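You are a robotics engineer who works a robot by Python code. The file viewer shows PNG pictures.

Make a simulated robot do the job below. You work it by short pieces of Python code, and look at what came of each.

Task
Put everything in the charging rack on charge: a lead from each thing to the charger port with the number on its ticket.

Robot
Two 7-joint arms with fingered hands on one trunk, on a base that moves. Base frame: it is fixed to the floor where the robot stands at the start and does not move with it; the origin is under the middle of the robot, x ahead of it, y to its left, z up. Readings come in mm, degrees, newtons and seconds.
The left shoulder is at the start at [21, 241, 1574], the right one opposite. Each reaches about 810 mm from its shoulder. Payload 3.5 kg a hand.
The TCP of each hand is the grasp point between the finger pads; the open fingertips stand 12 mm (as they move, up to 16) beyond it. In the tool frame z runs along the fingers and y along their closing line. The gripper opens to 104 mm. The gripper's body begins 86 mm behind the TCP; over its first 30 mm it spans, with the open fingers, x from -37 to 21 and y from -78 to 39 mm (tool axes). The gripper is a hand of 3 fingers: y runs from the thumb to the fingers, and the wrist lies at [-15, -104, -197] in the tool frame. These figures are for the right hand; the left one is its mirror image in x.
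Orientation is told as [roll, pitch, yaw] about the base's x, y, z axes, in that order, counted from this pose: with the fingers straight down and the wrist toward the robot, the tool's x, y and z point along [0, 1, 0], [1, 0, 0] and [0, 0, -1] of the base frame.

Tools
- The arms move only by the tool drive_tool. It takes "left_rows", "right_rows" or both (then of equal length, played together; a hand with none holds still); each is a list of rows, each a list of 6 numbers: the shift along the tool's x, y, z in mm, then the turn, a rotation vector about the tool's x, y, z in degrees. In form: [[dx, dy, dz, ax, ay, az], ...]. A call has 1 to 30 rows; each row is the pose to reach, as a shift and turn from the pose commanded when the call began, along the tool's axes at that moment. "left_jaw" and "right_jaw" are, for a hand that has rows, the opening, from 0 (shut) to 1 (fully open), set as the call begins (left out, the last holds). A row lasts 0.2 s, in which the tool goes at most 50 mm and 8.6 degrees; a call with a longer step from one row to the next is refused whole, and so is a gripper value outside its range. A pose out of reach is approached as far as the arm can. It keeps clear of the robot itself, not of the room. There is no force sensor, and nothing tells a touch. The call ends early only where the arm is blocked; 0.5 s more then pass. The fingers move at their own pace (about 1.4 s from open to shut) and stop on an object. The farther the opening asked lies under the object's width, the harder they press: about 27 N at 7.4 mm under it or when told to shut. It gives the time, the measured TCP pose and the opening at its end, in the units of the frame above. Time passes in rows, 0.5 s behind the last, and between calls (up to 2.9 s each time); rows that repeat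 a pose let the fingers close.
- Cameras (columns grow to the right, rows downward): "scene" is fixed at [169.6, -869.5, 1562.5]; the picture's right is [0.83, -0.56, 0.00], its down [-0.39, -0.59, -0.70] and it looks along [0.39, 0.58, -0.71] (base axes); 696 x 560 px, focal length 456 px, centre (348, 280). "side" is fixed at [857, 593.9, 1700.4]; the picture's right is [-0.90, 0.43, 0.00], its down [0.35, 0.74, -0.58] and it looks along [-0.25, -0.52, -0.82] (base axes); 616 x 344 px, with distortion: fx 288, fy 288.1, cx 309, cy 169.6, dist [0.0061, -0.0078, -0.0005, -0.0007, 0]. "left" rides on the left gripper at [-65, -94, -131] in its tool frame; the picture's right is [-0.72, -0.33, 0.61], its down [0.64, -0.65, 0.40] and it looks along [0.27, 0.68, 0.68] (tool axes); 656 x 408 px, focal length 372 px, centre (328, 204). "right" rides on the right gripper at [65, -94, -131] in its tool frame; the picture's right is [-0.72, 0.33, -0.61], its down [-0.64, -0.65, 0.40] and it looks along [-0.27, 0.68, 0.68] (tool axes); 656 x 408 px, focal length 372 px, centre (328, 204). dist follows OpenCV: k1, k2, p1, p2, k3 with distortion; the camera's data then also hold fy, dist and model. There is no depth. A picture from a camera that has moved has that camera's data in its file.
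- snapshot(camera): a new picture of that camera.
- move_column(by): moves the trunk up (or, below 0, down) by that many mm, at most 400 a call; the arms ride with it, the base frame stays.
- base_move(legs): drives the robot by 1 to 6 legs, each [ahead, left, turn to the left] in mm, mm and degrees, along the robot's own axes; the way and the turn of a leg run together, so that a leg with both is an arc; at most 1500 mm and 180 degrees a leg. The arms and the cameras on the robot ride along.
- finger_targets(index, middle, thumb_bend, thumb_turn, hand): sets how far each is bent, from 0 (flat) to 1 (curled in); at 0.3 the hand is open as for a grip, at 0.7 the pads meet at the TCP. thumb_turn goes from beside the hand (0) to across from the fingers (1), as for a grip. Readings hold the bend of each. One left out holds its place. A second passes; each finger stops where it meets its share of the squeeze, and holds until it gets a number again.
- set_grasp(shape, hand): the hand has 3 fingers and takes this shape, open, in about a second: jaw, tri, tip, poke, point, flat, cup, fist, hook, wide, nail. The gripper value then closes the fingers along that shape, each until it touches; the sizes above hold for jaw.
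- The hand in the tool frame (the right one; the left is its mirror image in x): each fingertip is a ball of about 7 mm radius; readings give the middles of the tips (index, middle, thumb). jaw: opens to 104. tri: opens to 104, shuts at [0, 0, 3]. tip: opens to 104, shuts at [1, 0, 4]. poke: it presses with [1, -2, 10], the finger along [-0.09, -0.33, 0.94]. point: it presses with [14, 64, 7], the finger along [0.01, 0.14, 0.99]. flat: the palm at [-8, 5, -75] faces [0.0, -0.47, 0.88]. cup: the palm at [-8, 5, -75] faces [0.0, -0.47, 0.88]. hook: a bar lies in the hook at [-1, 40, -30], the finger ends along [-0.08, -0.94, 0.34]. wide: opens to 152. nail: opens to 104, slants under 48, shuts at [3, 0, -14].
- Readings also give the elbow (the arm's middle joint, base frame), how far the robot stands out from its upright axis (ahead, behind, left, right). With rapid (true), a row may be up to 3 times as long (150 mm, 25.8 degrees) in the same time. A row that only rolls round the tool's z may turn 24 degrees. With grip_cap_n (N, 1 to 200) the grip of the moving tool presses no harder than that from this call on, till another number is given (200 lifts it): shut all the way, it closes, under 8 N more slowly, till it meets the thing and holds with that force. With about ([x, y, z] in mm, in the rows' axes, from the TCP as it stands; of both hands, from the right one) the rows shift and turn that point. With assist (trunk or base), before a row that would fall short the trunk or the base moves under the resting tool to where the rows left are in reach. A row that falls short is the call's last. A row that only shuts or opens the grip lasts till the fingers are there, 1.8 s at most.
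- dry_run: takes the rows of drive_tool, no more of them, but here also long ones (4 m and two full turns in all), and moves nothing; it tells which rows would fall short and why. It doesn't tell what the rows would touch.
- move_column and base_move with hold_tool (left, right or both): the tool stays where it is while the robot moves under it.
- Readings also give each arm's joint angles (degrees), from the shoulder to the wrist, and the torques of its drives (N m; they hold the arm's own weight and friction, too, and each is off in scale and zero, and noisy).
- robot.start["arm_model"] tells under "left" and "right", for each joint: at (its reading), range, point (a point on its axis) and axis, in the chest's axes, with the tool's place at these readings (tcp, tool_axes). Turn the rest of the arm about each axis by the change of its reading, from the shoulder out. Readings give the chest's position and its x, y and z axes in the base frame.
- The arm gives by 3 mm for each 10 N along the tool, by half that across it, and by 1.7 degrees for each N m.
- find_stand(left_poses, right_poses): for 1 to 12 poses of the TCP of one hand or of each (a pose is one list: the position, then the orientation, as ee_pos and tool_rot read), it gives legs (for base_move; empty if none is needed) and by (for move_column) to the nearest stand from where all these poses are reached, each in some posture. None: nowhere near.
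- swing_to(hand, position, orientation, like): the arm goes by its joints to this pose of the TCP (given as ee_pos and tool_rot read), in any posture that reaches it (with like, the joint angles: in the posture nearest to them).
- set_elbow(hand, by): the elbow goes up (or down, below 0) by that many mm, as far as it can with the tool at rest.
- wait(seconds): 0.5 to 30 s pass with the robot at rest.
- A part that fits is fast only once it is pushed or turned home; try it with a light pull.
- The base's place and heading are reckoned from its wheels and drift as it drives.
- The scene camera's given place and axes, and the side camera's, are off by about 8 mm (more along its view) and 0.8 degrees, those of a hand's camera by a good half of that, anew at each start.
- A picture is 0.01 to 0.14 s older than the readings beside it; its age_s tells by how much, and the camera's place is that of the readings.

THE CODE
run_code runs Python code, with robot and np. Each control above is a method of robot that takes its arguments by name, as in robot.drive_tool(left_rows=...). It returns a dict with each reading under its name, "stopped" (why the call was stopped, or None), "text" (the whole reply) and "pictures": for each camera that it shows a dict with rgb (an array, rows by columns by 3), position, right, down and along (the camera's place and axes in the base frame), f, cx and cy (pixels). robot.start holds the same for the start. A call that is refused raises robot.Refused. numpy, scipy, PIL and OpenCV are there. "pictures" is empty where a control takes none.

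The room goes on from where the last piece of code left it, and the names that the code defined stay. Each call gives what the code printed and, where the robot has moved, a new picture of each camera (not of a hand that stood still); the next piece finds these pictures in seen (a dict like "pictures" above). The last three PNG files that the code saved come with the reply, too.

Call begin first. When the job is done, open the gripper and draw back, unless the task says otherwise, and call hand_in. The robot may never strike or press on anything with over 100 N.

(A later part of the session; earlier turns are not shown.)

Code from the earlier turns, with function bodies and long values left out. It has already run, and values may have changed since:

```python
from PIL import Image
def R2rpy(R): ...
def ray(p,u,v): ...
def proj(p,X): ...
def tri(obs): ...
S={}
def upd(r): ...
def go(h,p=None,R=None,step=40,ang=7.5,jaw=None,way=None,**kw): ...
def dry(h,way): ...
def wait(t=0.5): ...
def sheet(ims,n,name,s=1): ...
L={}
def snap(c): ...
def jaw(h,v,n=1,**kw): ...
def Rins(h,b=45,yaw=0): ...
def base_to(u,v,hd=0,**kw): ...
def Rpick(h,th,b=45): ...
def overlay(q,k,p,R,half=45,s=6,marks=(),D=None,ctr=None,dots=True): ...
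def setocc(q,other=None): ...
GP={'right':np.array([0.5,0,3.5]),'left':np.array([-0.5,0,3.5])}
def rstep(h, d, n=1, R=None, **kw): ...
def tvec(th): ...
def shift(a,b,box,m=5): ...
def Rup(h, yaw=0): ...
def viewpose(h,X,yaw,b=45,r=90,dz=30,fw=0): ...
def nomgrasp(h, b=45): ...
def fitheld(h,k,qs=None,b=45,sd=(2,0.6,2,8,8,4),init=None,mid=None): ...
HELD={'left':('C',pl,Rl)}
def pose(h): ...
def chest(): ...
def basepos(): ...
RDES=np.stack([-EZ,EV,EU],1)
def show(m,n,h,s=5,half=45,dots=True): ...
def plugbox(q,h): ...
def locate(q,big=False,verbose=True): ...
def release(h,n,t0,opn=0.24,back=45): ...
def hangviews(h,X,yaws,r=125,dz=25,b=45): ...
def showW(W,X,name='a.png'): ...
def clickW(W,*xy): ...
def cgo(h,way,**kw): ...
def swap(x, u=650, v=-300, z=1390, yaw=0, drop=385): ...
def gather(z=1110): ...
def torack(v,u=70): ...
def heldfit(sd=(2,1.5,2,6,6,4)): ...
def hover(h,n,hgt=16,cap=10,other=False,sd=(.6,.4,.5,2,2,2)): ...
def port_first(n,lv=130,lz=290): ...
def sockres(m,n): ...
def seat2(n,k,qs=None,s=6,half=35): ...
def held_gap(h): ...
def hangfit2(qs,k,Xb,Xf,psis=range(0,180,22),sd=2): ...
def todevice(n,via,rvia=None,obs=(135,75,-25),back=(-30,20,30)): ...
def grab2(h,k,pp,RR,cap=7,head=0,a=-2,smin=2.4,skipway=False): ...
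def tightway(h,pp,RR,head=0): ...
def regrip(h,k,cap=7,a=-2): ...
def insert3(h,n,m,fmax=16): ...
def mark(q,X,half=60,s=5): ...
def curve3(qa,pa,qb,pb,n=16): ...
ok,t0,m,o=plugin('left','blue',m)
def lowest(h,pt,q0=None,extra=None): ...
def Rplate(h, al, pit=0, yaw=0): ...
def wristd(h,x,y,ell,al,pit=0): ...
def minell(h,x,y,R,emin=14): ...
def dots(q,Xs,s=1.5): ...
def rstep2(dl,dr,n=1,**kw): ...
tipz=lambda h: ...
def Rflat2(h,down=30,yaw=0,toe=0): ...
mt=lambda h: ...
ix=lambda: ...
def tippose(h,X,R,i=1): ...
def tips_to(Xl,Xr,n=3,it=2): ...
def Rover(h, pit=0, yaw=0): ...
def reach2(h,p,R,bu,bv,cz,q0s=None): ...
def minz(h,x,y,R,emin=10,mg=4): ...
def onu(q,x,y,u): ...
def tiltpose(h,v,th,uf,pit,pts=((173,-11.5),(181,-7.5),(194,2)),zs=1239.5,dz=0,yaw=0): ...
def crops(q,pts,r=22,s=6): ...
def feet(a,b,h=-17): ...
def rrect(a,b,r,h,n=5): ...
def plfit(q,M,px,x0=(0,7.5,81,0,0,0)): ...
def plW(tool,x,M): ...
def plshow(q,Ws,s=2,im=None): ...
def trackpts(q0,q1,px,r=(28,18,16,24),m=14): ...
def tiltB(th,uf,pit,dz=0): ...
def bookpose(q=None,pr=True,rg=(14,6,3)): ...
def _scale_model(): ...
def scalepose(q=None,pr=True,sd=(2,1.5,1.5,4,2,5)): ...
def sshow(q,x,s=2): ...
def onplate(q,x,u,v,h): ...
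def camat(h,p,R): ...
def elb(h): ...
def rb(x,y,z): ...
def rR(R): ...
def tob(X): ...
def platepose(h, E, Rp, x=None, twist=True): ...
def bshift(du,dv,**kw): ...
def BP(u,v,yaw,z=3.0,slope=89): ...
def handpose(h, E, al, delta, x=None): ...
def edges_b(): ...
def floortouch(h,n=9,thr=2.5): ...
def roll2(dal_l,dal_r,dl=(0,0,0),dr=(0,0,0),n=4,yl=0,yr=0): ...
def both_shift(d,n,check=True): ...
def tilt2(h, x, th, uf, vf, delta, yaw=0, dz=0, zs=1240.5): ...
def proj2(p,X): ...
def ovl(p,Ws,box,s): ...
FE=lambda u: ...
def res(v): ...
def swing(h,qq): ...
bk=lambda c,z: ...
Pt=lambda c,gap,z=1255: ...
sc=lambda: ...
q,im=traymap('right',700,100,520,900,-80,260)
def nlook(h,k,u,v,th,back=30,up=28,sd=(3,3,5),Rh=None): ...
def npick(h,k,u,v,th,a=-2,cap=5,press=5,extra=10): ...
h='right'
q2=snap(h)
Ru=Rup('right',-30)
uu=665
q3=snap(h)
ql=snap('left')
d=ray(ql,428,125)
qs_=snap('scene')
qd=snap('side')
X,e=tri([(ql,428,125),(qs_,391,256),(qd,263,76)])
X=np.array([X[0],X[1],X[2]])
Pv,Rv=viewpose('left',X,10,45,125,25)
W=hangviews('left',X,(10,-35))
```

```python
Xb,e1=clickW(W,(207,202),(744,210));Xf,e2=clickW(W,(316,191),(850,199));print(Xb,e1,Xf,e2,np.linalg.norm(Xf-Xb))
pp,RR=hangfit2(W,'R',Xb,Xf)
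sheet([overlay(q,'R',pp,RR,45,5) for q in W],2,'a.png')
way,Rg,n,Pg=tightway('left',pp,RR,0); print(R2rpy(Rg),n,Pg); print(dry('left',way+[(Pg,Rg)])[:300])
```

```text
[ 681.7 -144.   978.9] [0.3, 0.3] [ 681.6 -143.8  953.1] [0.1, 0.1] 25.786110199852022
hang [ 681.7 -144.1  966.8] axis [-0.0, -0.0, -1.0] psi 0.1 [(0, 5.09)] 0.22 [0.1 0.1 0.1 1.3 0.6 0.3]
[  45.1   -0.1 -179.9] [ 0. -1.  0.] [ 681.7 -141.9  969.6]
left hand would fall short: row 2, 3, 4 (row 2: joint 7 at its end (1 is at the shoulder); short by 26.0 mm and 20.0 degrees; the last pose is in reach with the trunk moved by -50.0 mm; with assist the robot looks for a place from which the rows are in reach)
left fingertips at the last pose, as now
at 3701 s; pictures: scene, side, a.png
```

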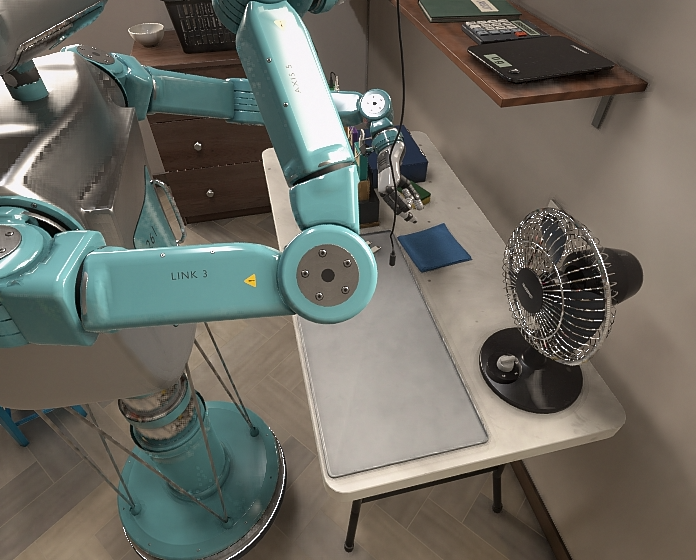

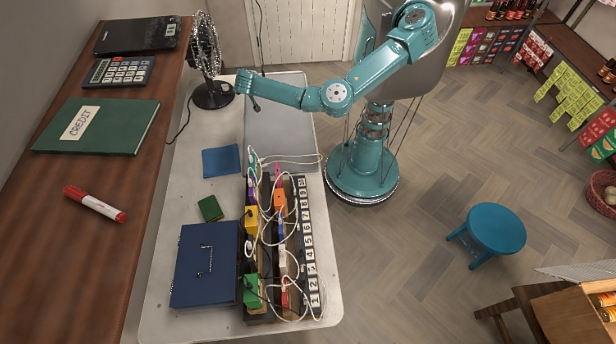

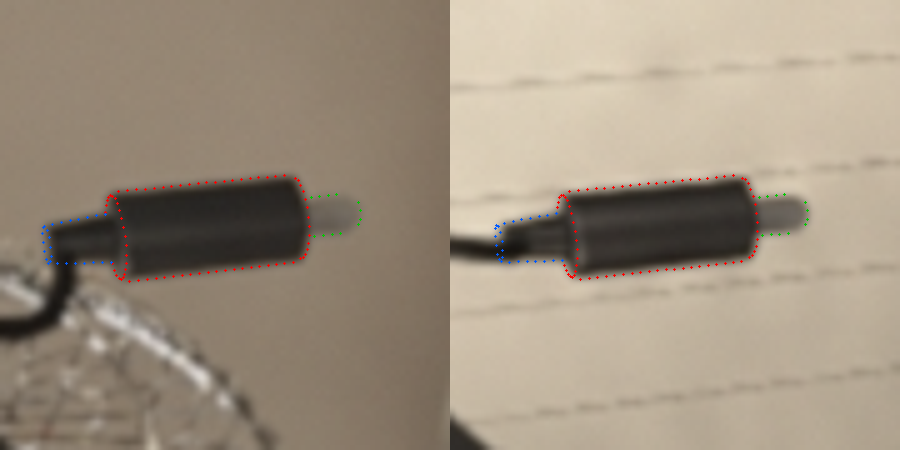

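```python
print(RDES)
a_=RR[:,0];n_=tvec(0)-a_*(tvec(0)@a_);n_/=np.linalg.norm(n_);RR=np.stack([a_,np.cross(n_,a_),n_],1)
way,Rg,n,Pg=tightway('left',pp,RR,0);print(R2rpy(Rg),n,Pg);t=dry('left',way+[(Pg,Rg)]);print(t[:300])
if 'every row' in t:
    ok,o,n_=grab2('left','R',pp,RR,7,head=0,a=-2);sheet(o,3,'a.png');print(ok,S['left_fingertips'],S['right_opening'])
```

```text
[[-0. -0.  1.]
 [-0.  1.  0.]
 [-1.  0.  0.]]
[ 44.9  -0.1 -90. ] [ 1. -0. -0.] [ 679.6 -144.   969.6]
every row is in reach
left fingertips at the last pose, as now bent (base frame): [[499.0, -465.0, 967.0], [485.0, -428.0, 1010.0], [520.0, -425.0, 968.0]]
stand-off [-0.3 -1.2 2.4] 3.77
moved [1.4 -0.3 -0.1] off [2.0 -1.8 -0.9] 3.6
gap 11.6
held left offs(a,w,n) [ 2.6  1.  -0.4] rot [-0.   1.4  5.2] 3.99 0.3 63 [0.4 0.6 0.8 0.  1.2 1. ]
True [[-1.4, 8.9, 5.3], [9.0, -1.7, -57.5], [-0.1, -13.3, 4.4]] 11.6
at 3713 s; pictures: scene, left, side, a.png
```

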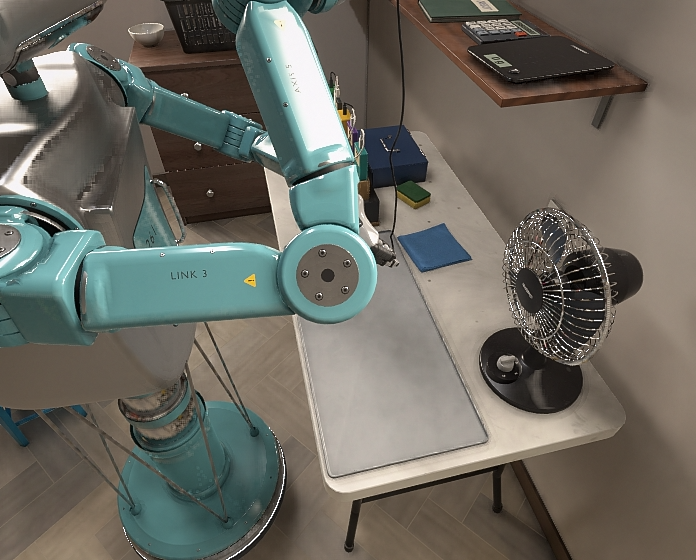

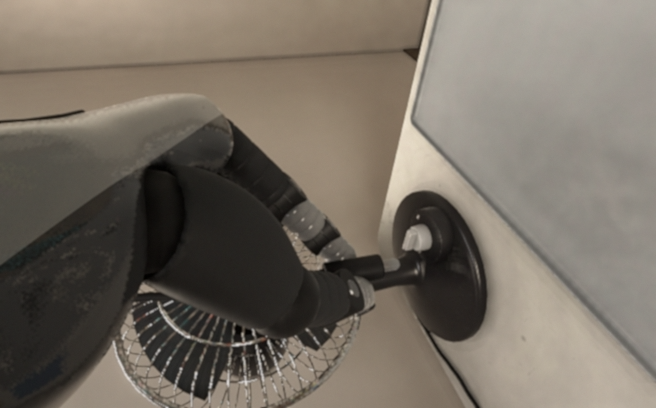

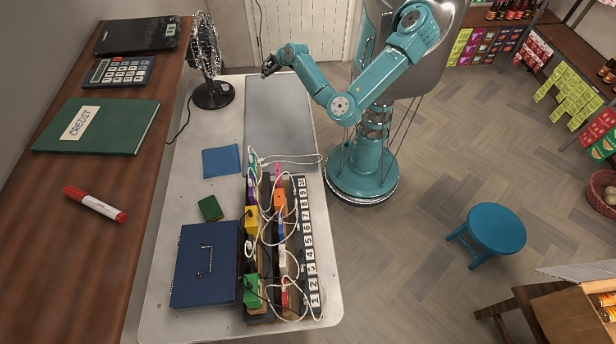

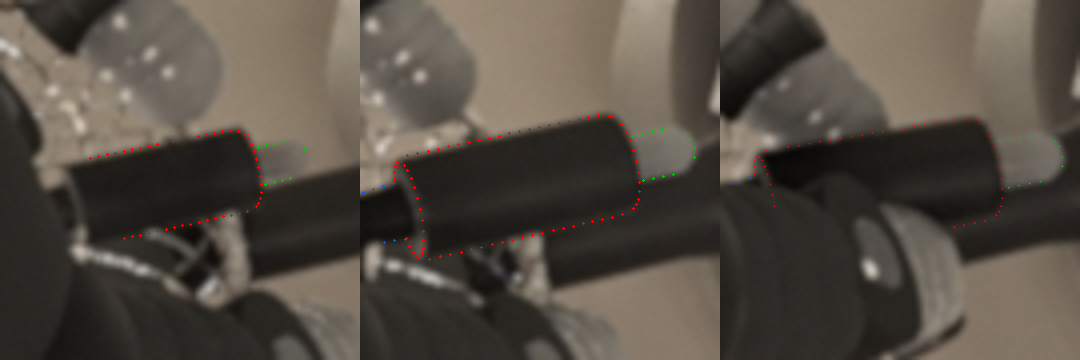

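```python
qa=snap('left');wait(4);qb=snap('left');print(held_gap('left'),shift(qa,qb,plugbox(qa,'left'),12))
pl,Rl,oo=fitheld('left','R',None,sd=(3,.4,3,10,6,4));HELD['left']=('R',pl,Rl)
n_off=(nomgrasp('left').T@(pl-GP['left']))[2]
if abs(n_off)<2.5 and held_gap('left')>10:
    swap('right',u=665,v=-130);print(held_gap('left'),S['right_opening'])
    qc=snap('left');sheet([Image.fromarray(q['rgb']).crop((290,210,430,330)).resize((490,420),Image.BICUBIC) for q in(qb,qc)],2,'a.png')
```

```text
10.1 [-0.2 -1.   1. ]
held left offs(a,w,n) [ 2.1  1.3 -1.5] rot [-0.   1.1  4.6] 3.91 0.31 63 [0.2 0.4 0.5 0.  1.2 0.9]
2.2 11.5
11.7 11.5
at 3730 s; pictures: scene, right, left, side, a.png
```

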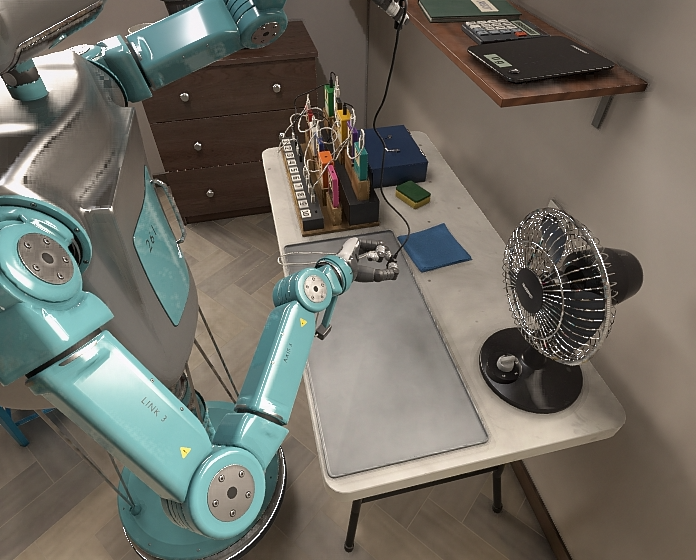

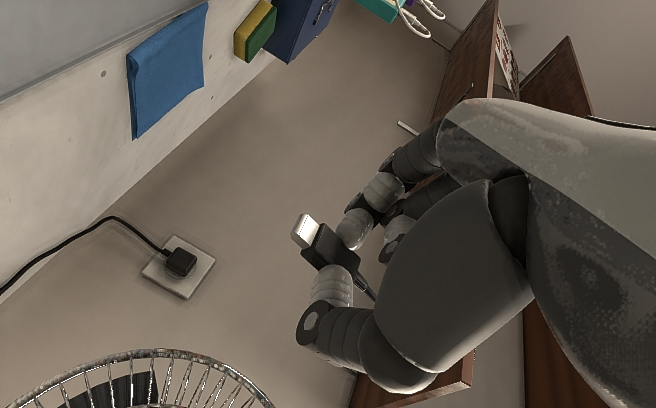

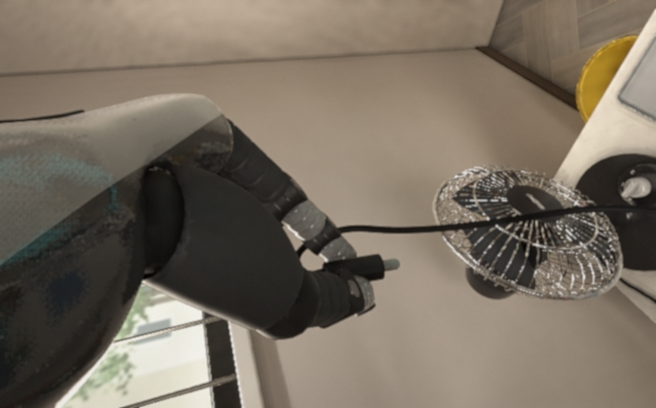

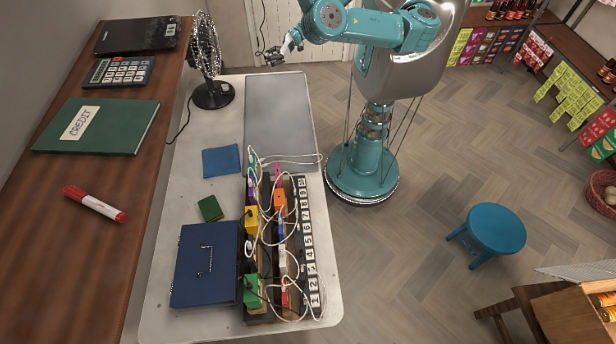

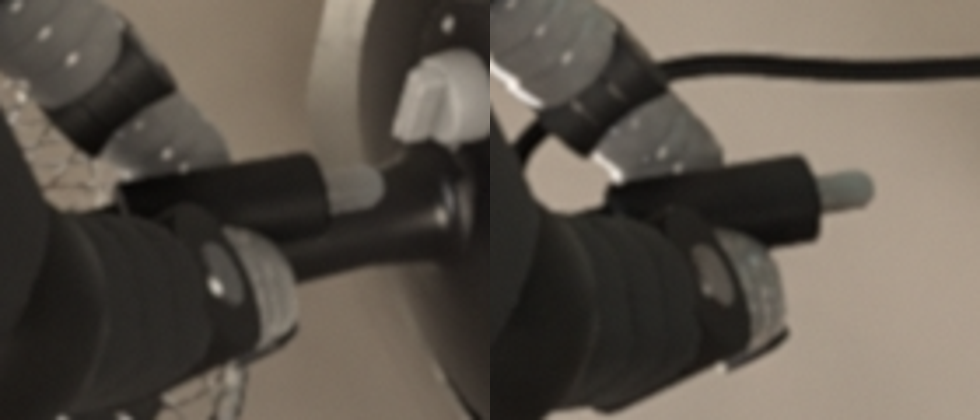

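```python
x='right'
rstep(x,[0,0,-30],3);jaw(x,0.38,n=4,grip_cap_n=200);rstep(x,pose(x)[1]@[0,-20,-85],6)
upd(robot.set_grasp(shape='tip',hand='right'));jaw(x,0.32,n=3);wait(1);print(held_gap('left'))
X=pose('left')[0]+[10,-20,-445];W=hangviews(x,X,[35,-15]);showW(W,X);print(held_gap('left'))
```

```text
11.7
11.7
at 3745 s; pictures: scene, right, side, a.png
```

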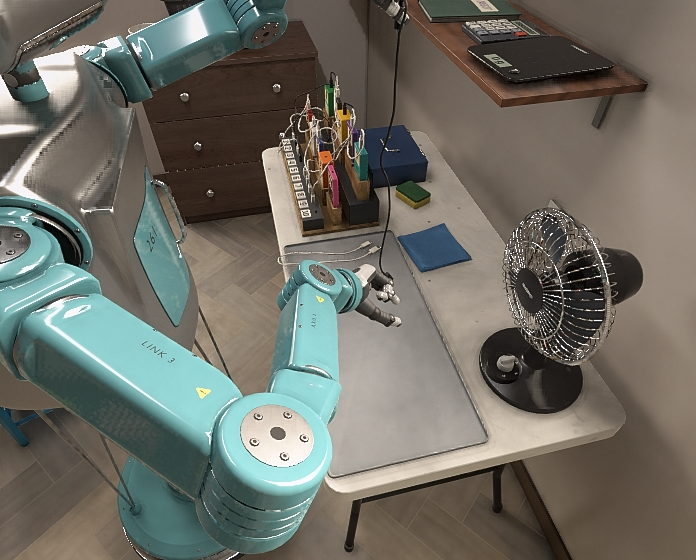

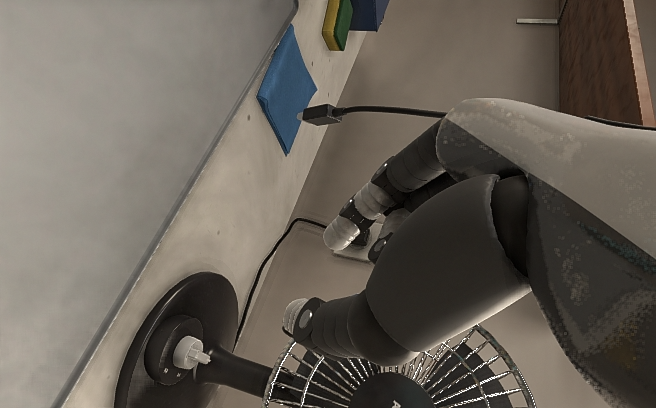

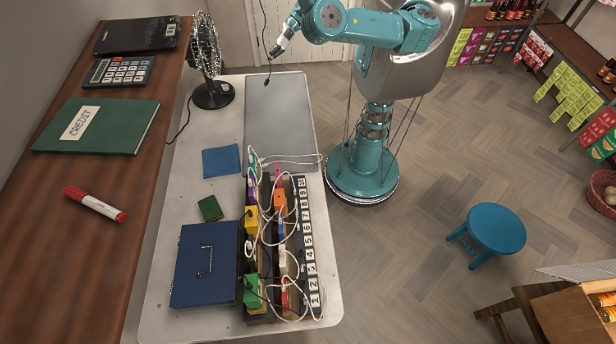

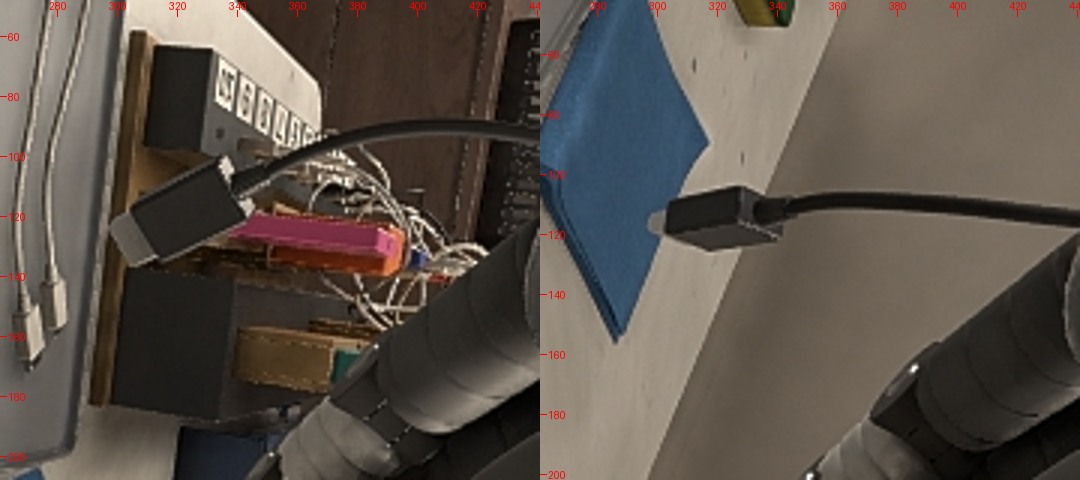

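```python
Xb,e1=clickW(W,(235,185),(760,212));Xf,e2=clickW(W,(144,234),(686,226));print(Xb,e1,Xf,e2,np.linalg.norm(Xf-Xb))
pp,RR=hangfit2(W,'A',Xb,Xf)
sheet([overlay(q,'A',pp,RR,45,5) for q in W],2,'a.png');print(RR.round(2))
for hd in (0,90):
    way,Rg,n,Pg=tightway('right',pp,RR,hd);print(hd,R2rpy(Rg),n,Pg);print(dry('right',way+[(Pg,Rg)])[:300])
```

```text
[ 665.4 -154.   935.9] [0.2, 0.2] [ 678.6 -148.   912.7] [0.0, 0.0] 27.38324709758303
hang [ 671.5 -151.7  925.3] axis [0.48, 0.21, -0.85] psi 31.7 [(22, 4.21), (44, 4.19), (0, 4.06), (176, 4.04)] 0.38 [0.1 0.1 0.1 0.7 0.4 0.5]
[[ 0.5  0.7  0.5]
 [ 0.2  0.5 -0.9]
 [-0.8  0.5  0.1]]
0 [-49.4 -31.4  31.7] [ 0.5 -0.9  0.1] [ 669.1 -150.4  927.5]
every row is in reach
right fingertips at the last pose, as now bent (base frame): [[518.0, -448.0, 938.0], [471.0, -418.0, 957.0], [476.0, -450.0, 913.0]]
90 [ -40.6   31.4 -148.3] [-0.5  0.9 -0.1] [ 671.2 -154.1  927.8]
right hand would fall short: row 2 (row 2: the arm is stretched; short by 7.0 mm and 10.0 degrees; another posture of the arm reaches the last pose; with assist the robot looks for a place from which the rows are in reach)
right fingertips at the last pose, as now bent (base frame): [[477.0, -449.0,
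at 3745 s; pictures: scene, side, a.png
```

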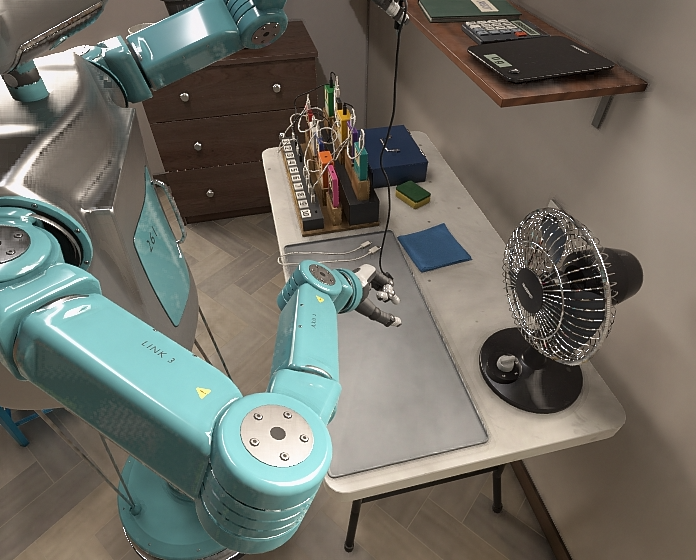

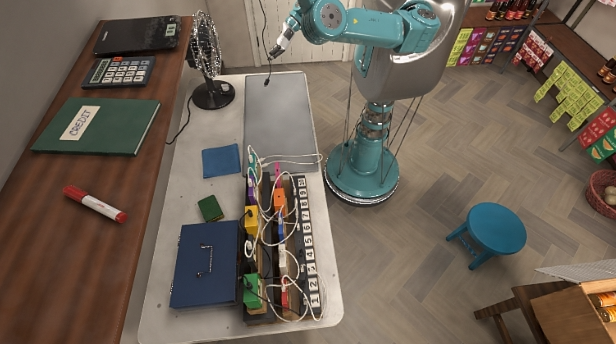

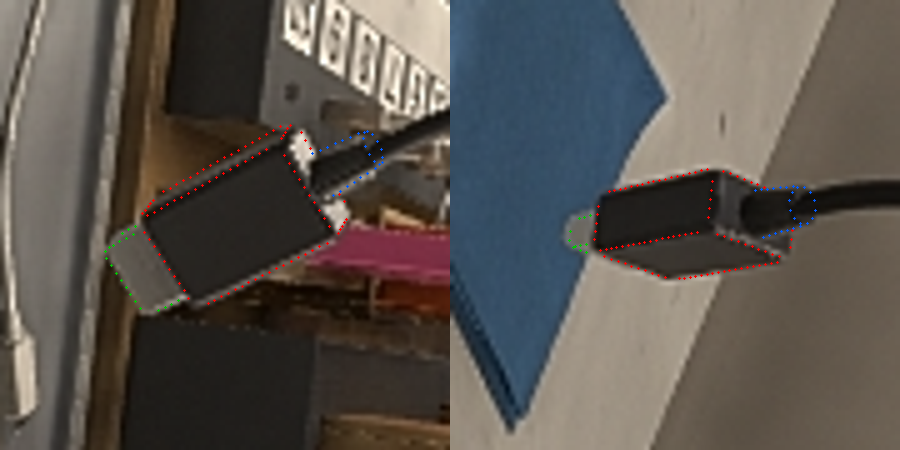

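```python
ok,o,n_=grab2('right','A',pp,RR,7,head=0,a=-2);sheet(o,3,'a.png');print(ok,S['right_fingertips'],held_gap('left'),elb('right'),np.round(S['right_joint angles']))
if ok:
    pl,Rl,oo=fitheld('right','A',None,sd=(3,.4,3,10,6,4))
```

```text
stand-off [1.4 1.5 2.7] 3.68
moved [0.2 0.7 -0.8] off [-0.6 -0.2 0.3] 4.46
gap 15.5
held right offs(a,w,n) [ 2.5 -1.1  3. ] rot [ 3.3  4.2 -5.7] 4.4 0.46 62 [0.3 0.5 0.8 1.9 1.1 0.9]
True [[1.4, 10.3, 4.5], [-9.6, -1.5, -58.1], [0.2, -15.8, 3.9]] 11.7 [ 417.2 -389.4 1041.8] [ 50.   6. -91.  89. -38. -92.  55.]
held right offs(a,w,n) [ 1.1 -3.1  0.3] rot [ 5.4  3.2 -5. ] 4.74 0.44 76 [0.3 0.4 0.6 1.7 1.  0.9]
at 3758 s; pictures: scene, right, side, a.png
```

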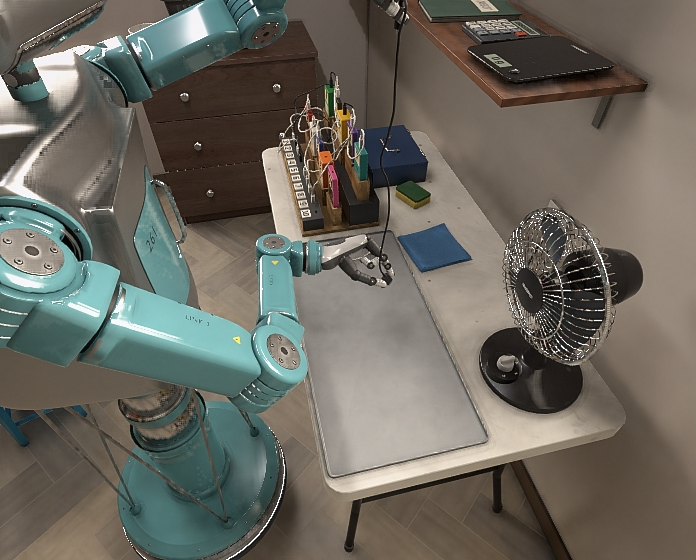

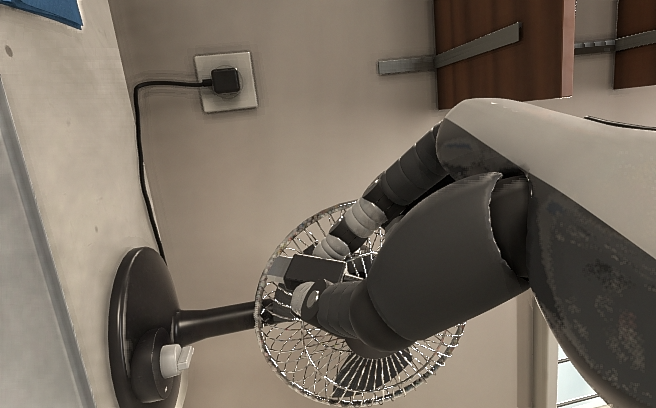

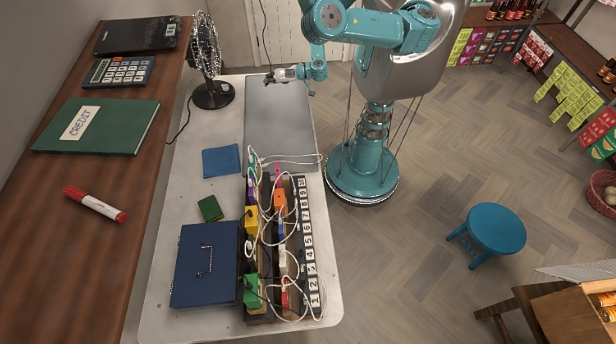

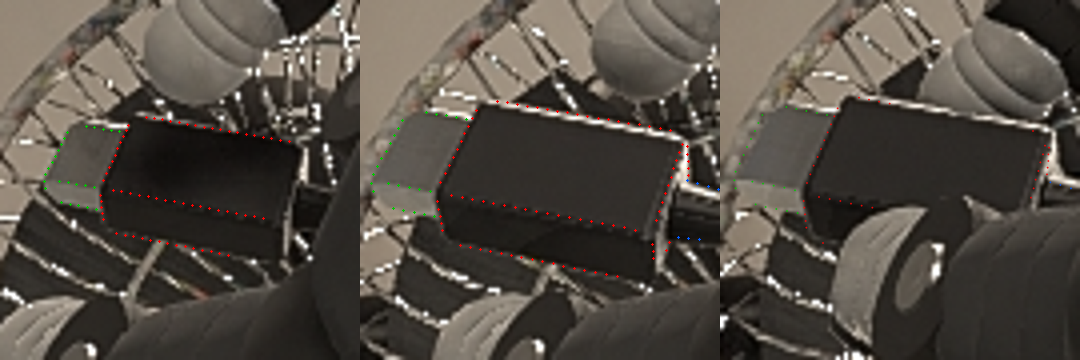

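```python
HELD['right']=('A',pl,Rl)
p,R=pose('right');go('right',way=[(p+[0,-5,35],R),(p+[-10,-40,70],Rins('right'))],step=20,ang=6)
print(held_gap('left'),held_gap('right'))
gather();print(held_gap('left'),held_gap('right'))
torack(460);o=heldfit(sd=(2,1.5,2.5,10,6,4));sheet(o,4,'a.png');print(basepos(),held_gap('left'),held_gap('right'))
```

```text
10.9 15.5
10.9 15.5
loc right [-9.4  6.1 -0. ] yaw 1.05 11 bad [] sd [0.44, 0.28, 0.33]
held left offs(a,w,n) [ 2.4  1.4 -1.2] rot [0.  1.  4.9] 4.02 0.39 116 [0.1 0.1 0.1 0.  0.7 0.6]
held right offs(a,w,n) [ 1.5 -2.4  0.7] rot [-0.4 -1.8 -2.4] 3.8 0.51 135 [0.1 0.1 0.1 1.4 0.6 0.5]
(array([ 64.7, 445.9]), 1.11641617375642) 10.9 15.5
at 3770 s; pictures: scene, right, left, side, a.png
```

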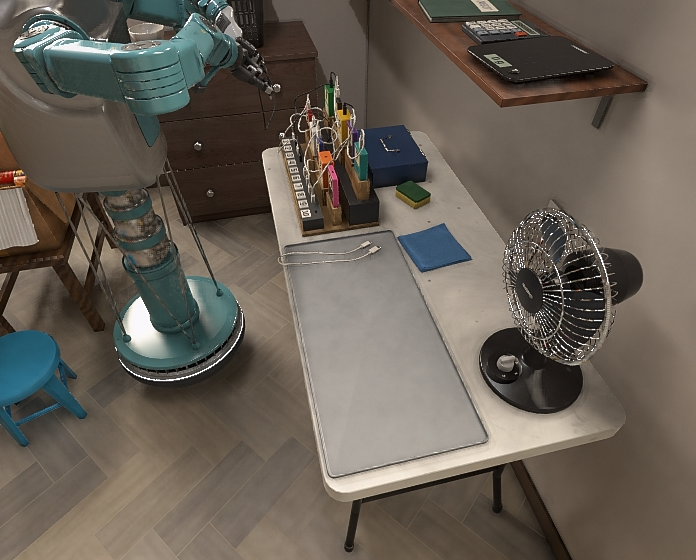

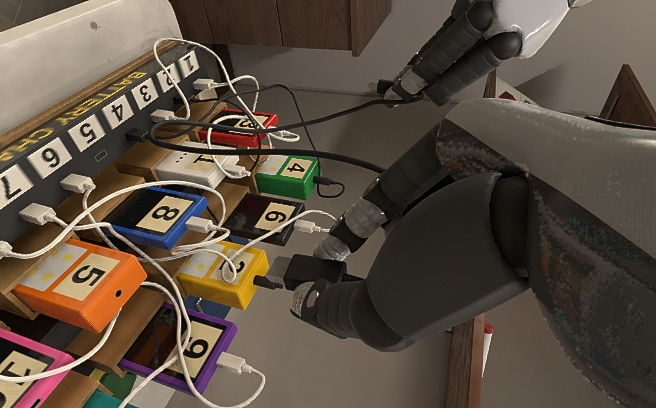

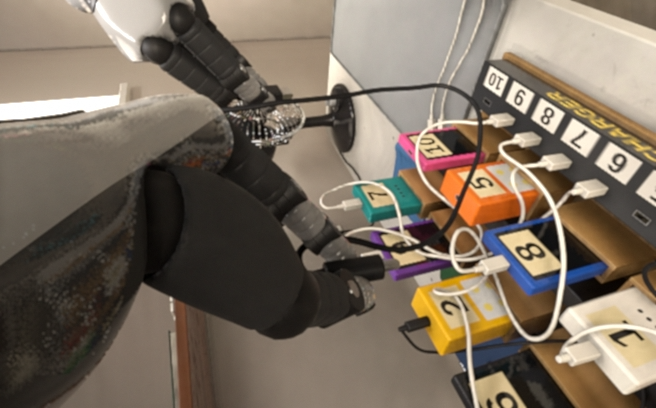

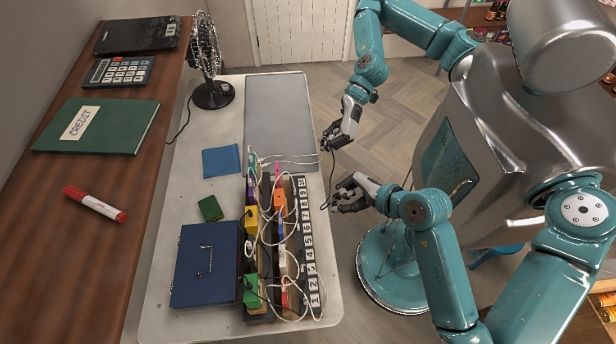

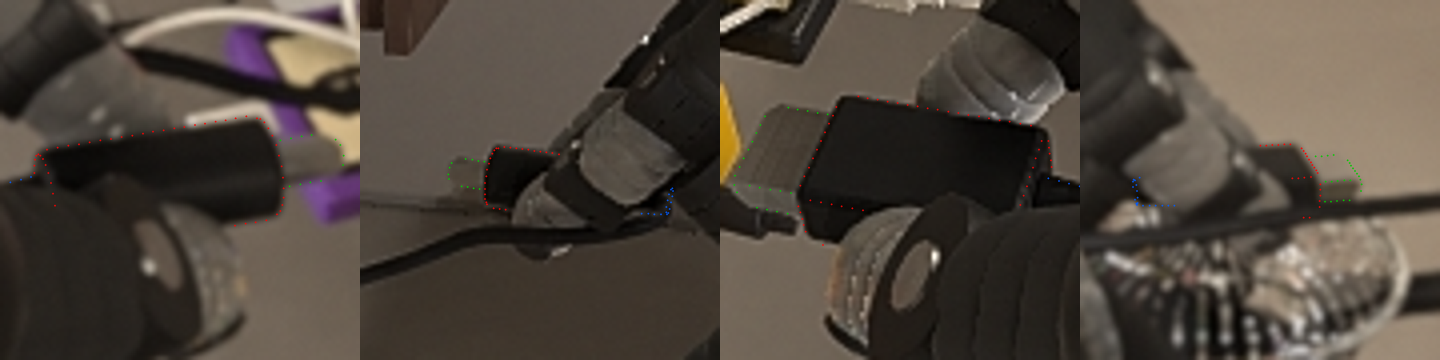

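```python
port_first(5,lv=140,lz=280);m=hover('right',5,cap=13);print(m['e'],m['rot'],held_gap('right'),held_gap('left'));show(m,5,'right',5).save('a.png')
```

```text
Traceback (most recent call last):
  File "code457", line 1, in <module>
    port_first(5,lv=140,lz=280);m=hover('right',5,cap=13);print(m['e'],m['rot'],held_gap('right'),held_gap('left'));show(m,5,'right',5).save('a.png')
    ~~~~~~~~~~^^^^^^^^^^^^^^^^^
  File "code97", line 5, in port_first
    P,R=inspose('right',n,16);Pl=L[n]+[-20,lv,lz+40];a=pose('left')[0];b=pose('right')[0]
        ~~~~~~~^^^^^^^^^^^^^^
  File "code71", line 6, in inspose
    return L[n]+EZ*(hgt+tiplen(k))-R@pl,R
           ~^^^
KeyError: 5
at 3770 s; pictures: none, as the robot has not moved
```

```python
print(list(L.keys()))
port_first('p5',lv=140,lz=280);m=hover('right','p5',cap=13);print(m['e'],m['rot'],held_gap('right'),held_gap('left'));im=show(m,'p5','right',5);im.save('a.png')
```

```text
['orange', 'pink', 'purple', 'blue', 'teal', 'yellow', 'white', 'black', 'red', 'p10', 'p7', 'p4', 'p5', 'green', 'p1', 'p2', 'p3', 'p6', 'p8', 'p9']
tip [-0.64 -1.98 13.43] rot [-3.1  1.1  0.6] slip [ 0.6 -0.  -0.5 -0.9  0.9 -3.2] rms 0.42 75
Traceback (most recent call last):
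  File "code458", line 2, in <module>
    port_first('p5',lv=140,lz=280);m=hover('right','p5',cap=13);print(m['e'],m['rot'],held_gap('right'),held_gap('left'));im=show(m,'p5','right',5);im.save('a.png')
                                                                             ~^^^^^^^
KeyError: 'rot'
at 3778 s; pictures: scene, right, left, side
```

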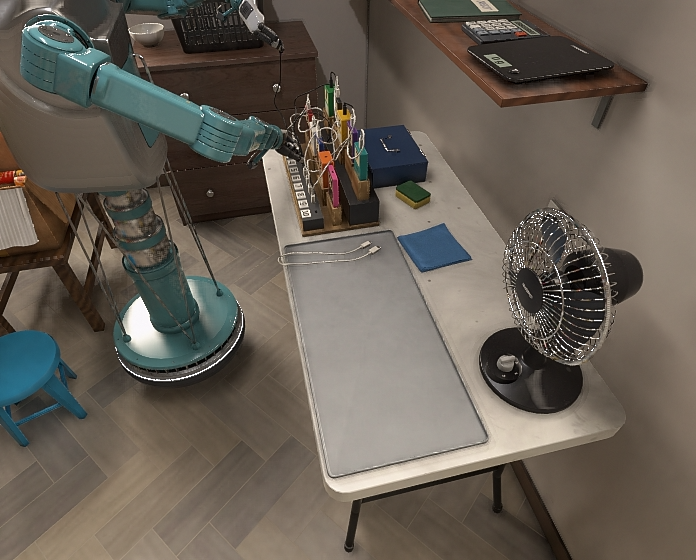

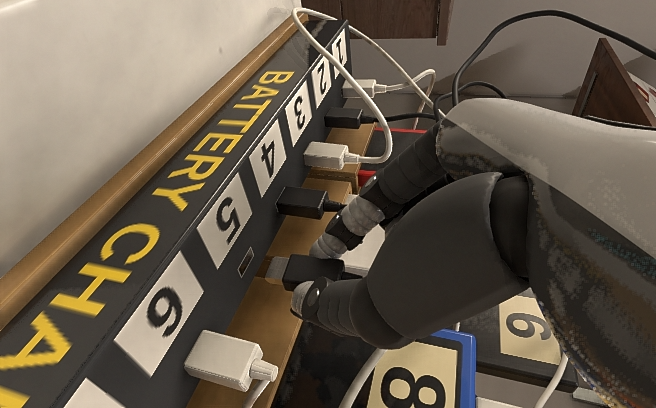

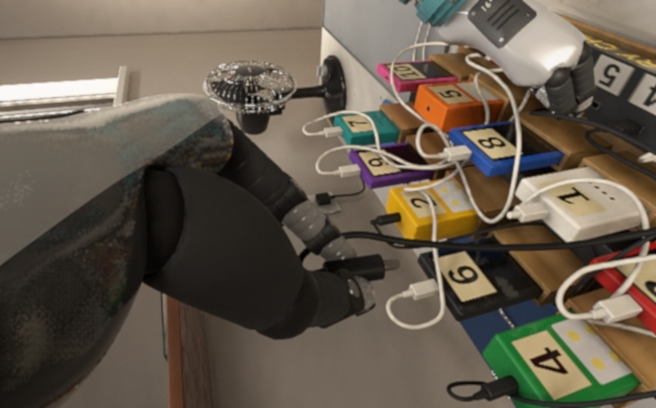

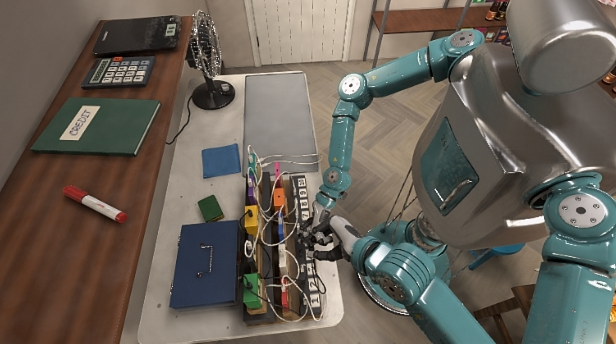

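```python
sockres(m,'p5');print(held_gap('right'),held_gap('left'))
ok,t0,m,o=insert3('right','p5',m);print(ok,held_gap('right'));sheet(o,len(o),'a.png')
```

```text
right socket off [-0.13, -0.13, 0.0] 0.81
13.7 10.9
aim [0.4 -0.9 5.3] [-0.2 0.3 2.3] lm 5
[-0.2 -0.1 1.1] f-1 s[-0 -0] | [0.2 -0.8 -0.6] f1 s[-0 -0] | [0.8 0.3 -1.7] f2 s[1 -0] | [-0.8 0.6 -2.5] f2 s[1 1] | [-0.2 0.1 -3.6] f4 s[1 1] | [0.2 -0.3 -3.9] f5 s[1 1]
push [-0.3 -1.1 -4.9] [-1 -5 10] | [0.0 -1.3 -7.9] [1 -3 10] | [0.1 -0.7 -10.2] [-2 -5 11] | [0.8 -0.3 -12.3] [2 -2 9] | [0.4 0.1 -12.3] [-1 -8 17] | [-0.3 -0.8 -14.6] [-1 -9 18] | [-1.8 -0.1 -17.8] [1 -6 15]
True 14.4
at 3787 s; pictures: scene, right, side, a.png
```

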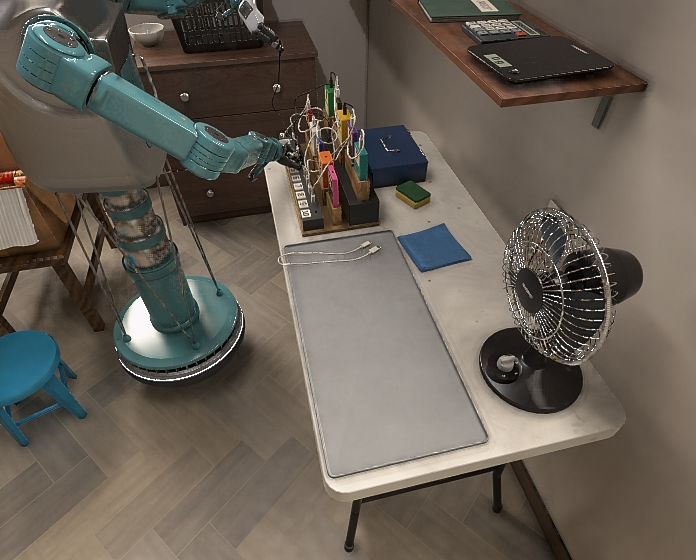

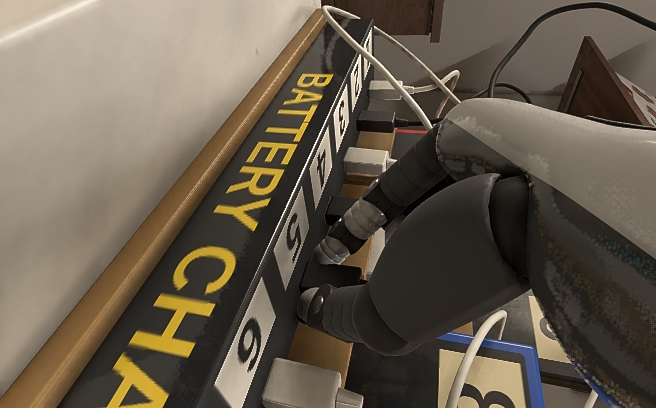

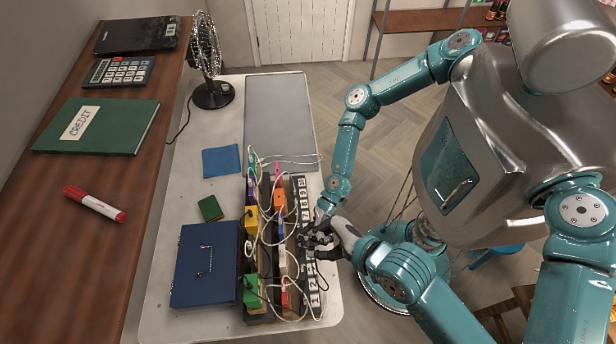

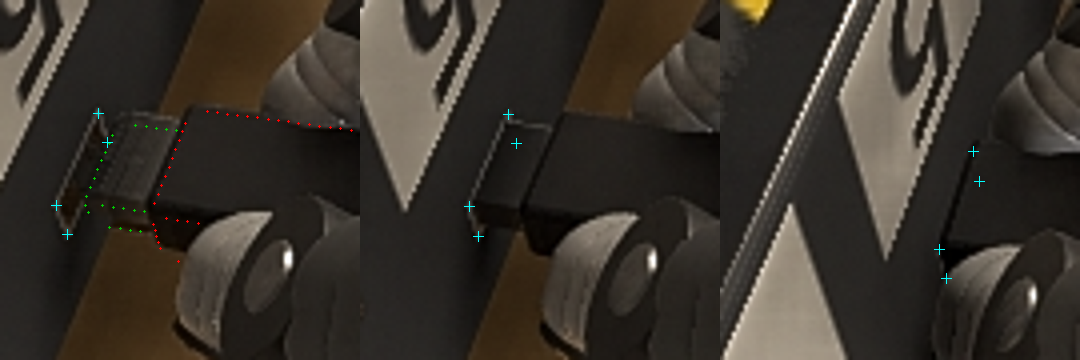

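```python
release('right','p5',t0);HELD['right']=None
qr=locate(setocc(snap('right')),verbose=False);o=seat2('p5','A',[qr]);sheet(o,2,'a.png');print(held_gap('left'))
```

```text
seat p5 base [0.96, 0.9, -0.64] rot [-0.4  0.3 -1.3] 0.36 62 [5]
10.9
at 3792 s; pictures: scene, right, side, a.png
```

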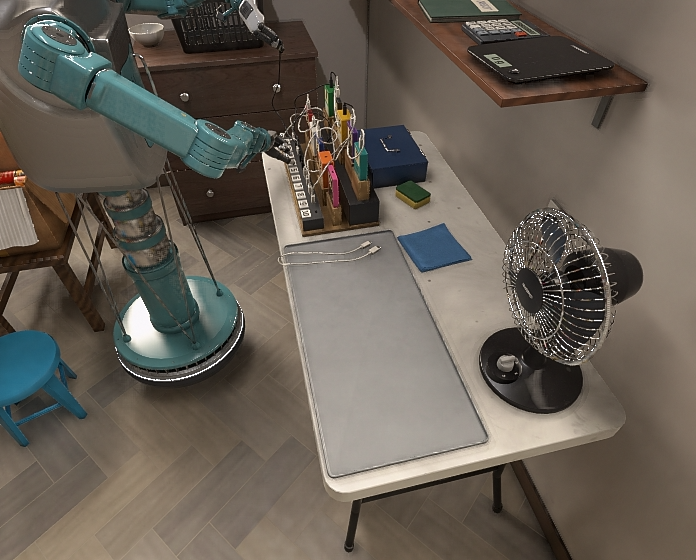

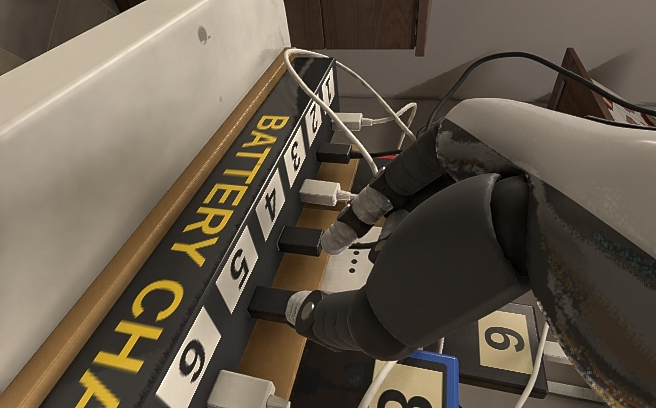

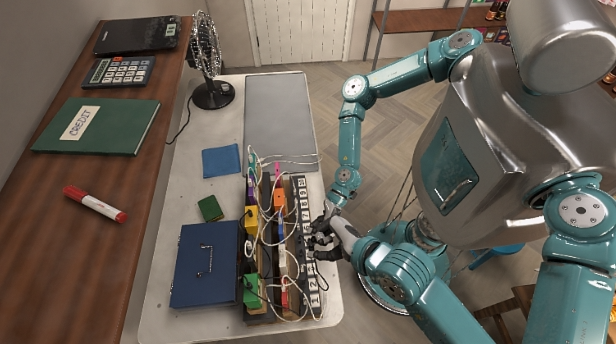

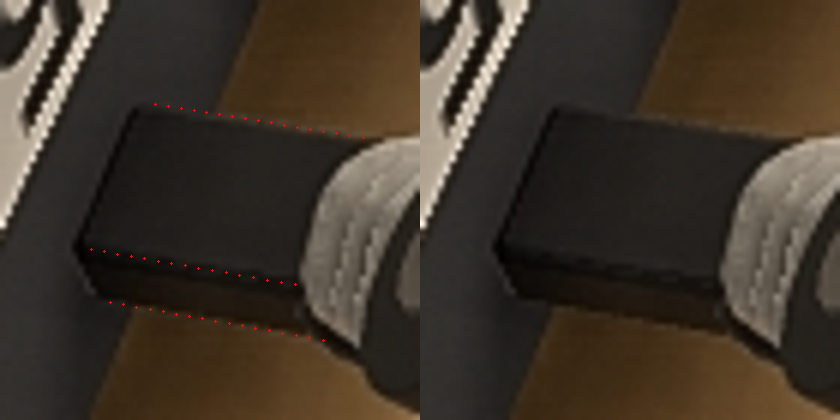

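```python
print(L['orange'],L['blue'],L['pink'],pose('left')[0])
P,R=todevice('orange',[(555,600,1110),(560,500,1070),(580,430,1010)])
```

```text
[641.5 386.3 892.4] [640.  482.4 902.4] [643.1 290.3 902.5] [ 565.1  643.4 1109.4]
[640.5 385.4 935.5] [ 46.   -4.9 -89.1]
(44.0, 'front') (45.3, 'front')
10.9
at 3801 s; pictures: scene, right, left, side, a.png
```

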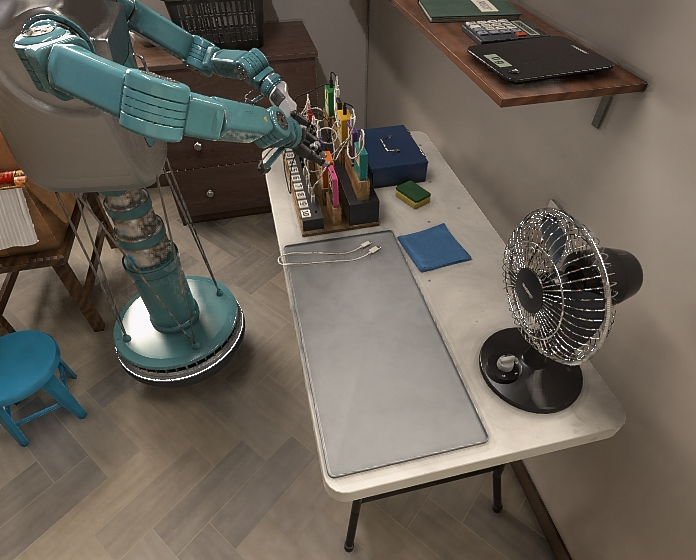

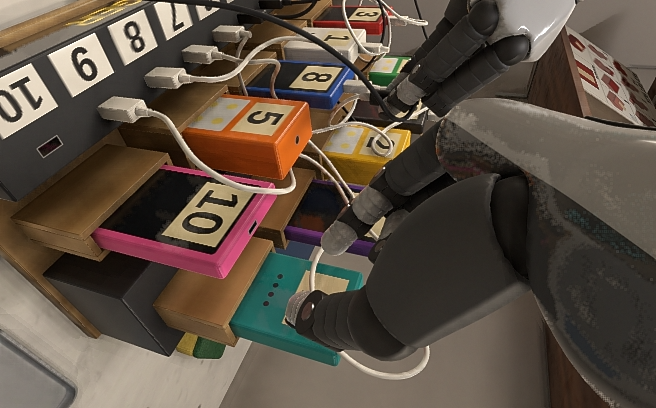

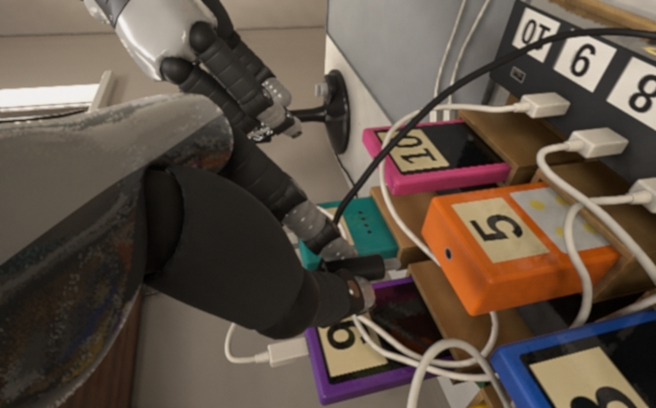

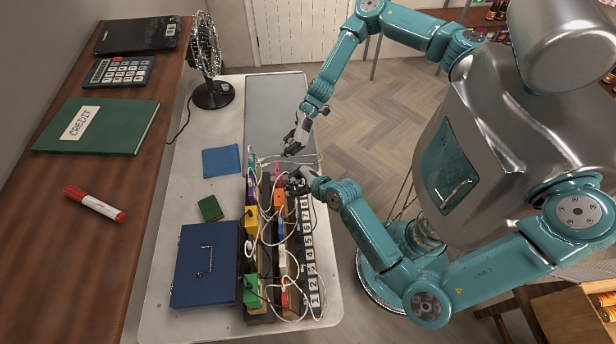

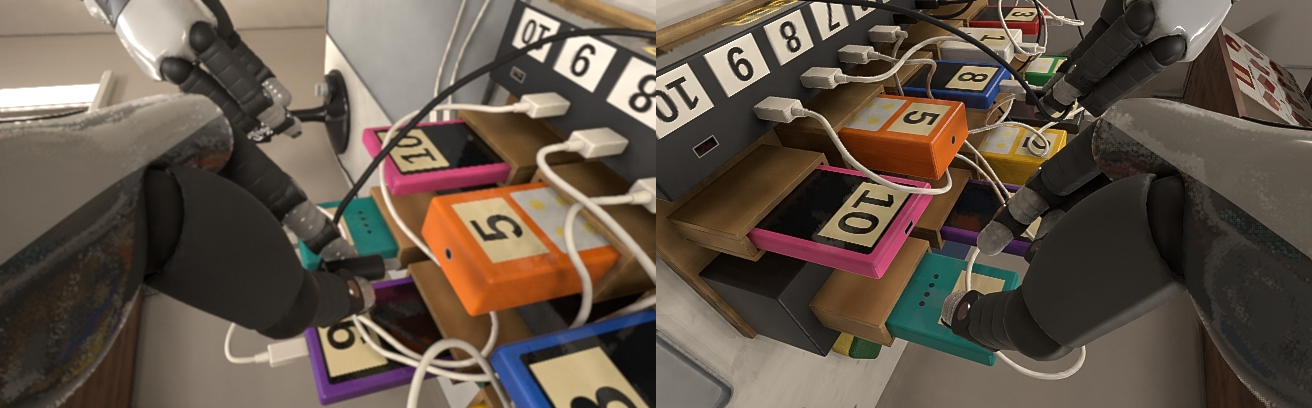

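```python
go('left',P,R,step=10);m=hover('left','orange',other=True,sd=(1,.8,.8,3,3,3));sockres(m,'orange');print(held_gap('left'));show(m,'orange','left',5).save('a.png')
```

```text
tip [-0.85 -0.23 17.6 ] rot [ 0.6 -0.3  0.3] slip [-0.4  0.4 -0.4 -0.   0.   0.7] rms 0.38 90
left socket off [0.02, -0.05, 0.0] 0.96
right socket off [0.1, 0.26, 0.0] 0.91
10.9
at 3804 s; pictures: scene, left, side, a.png
```

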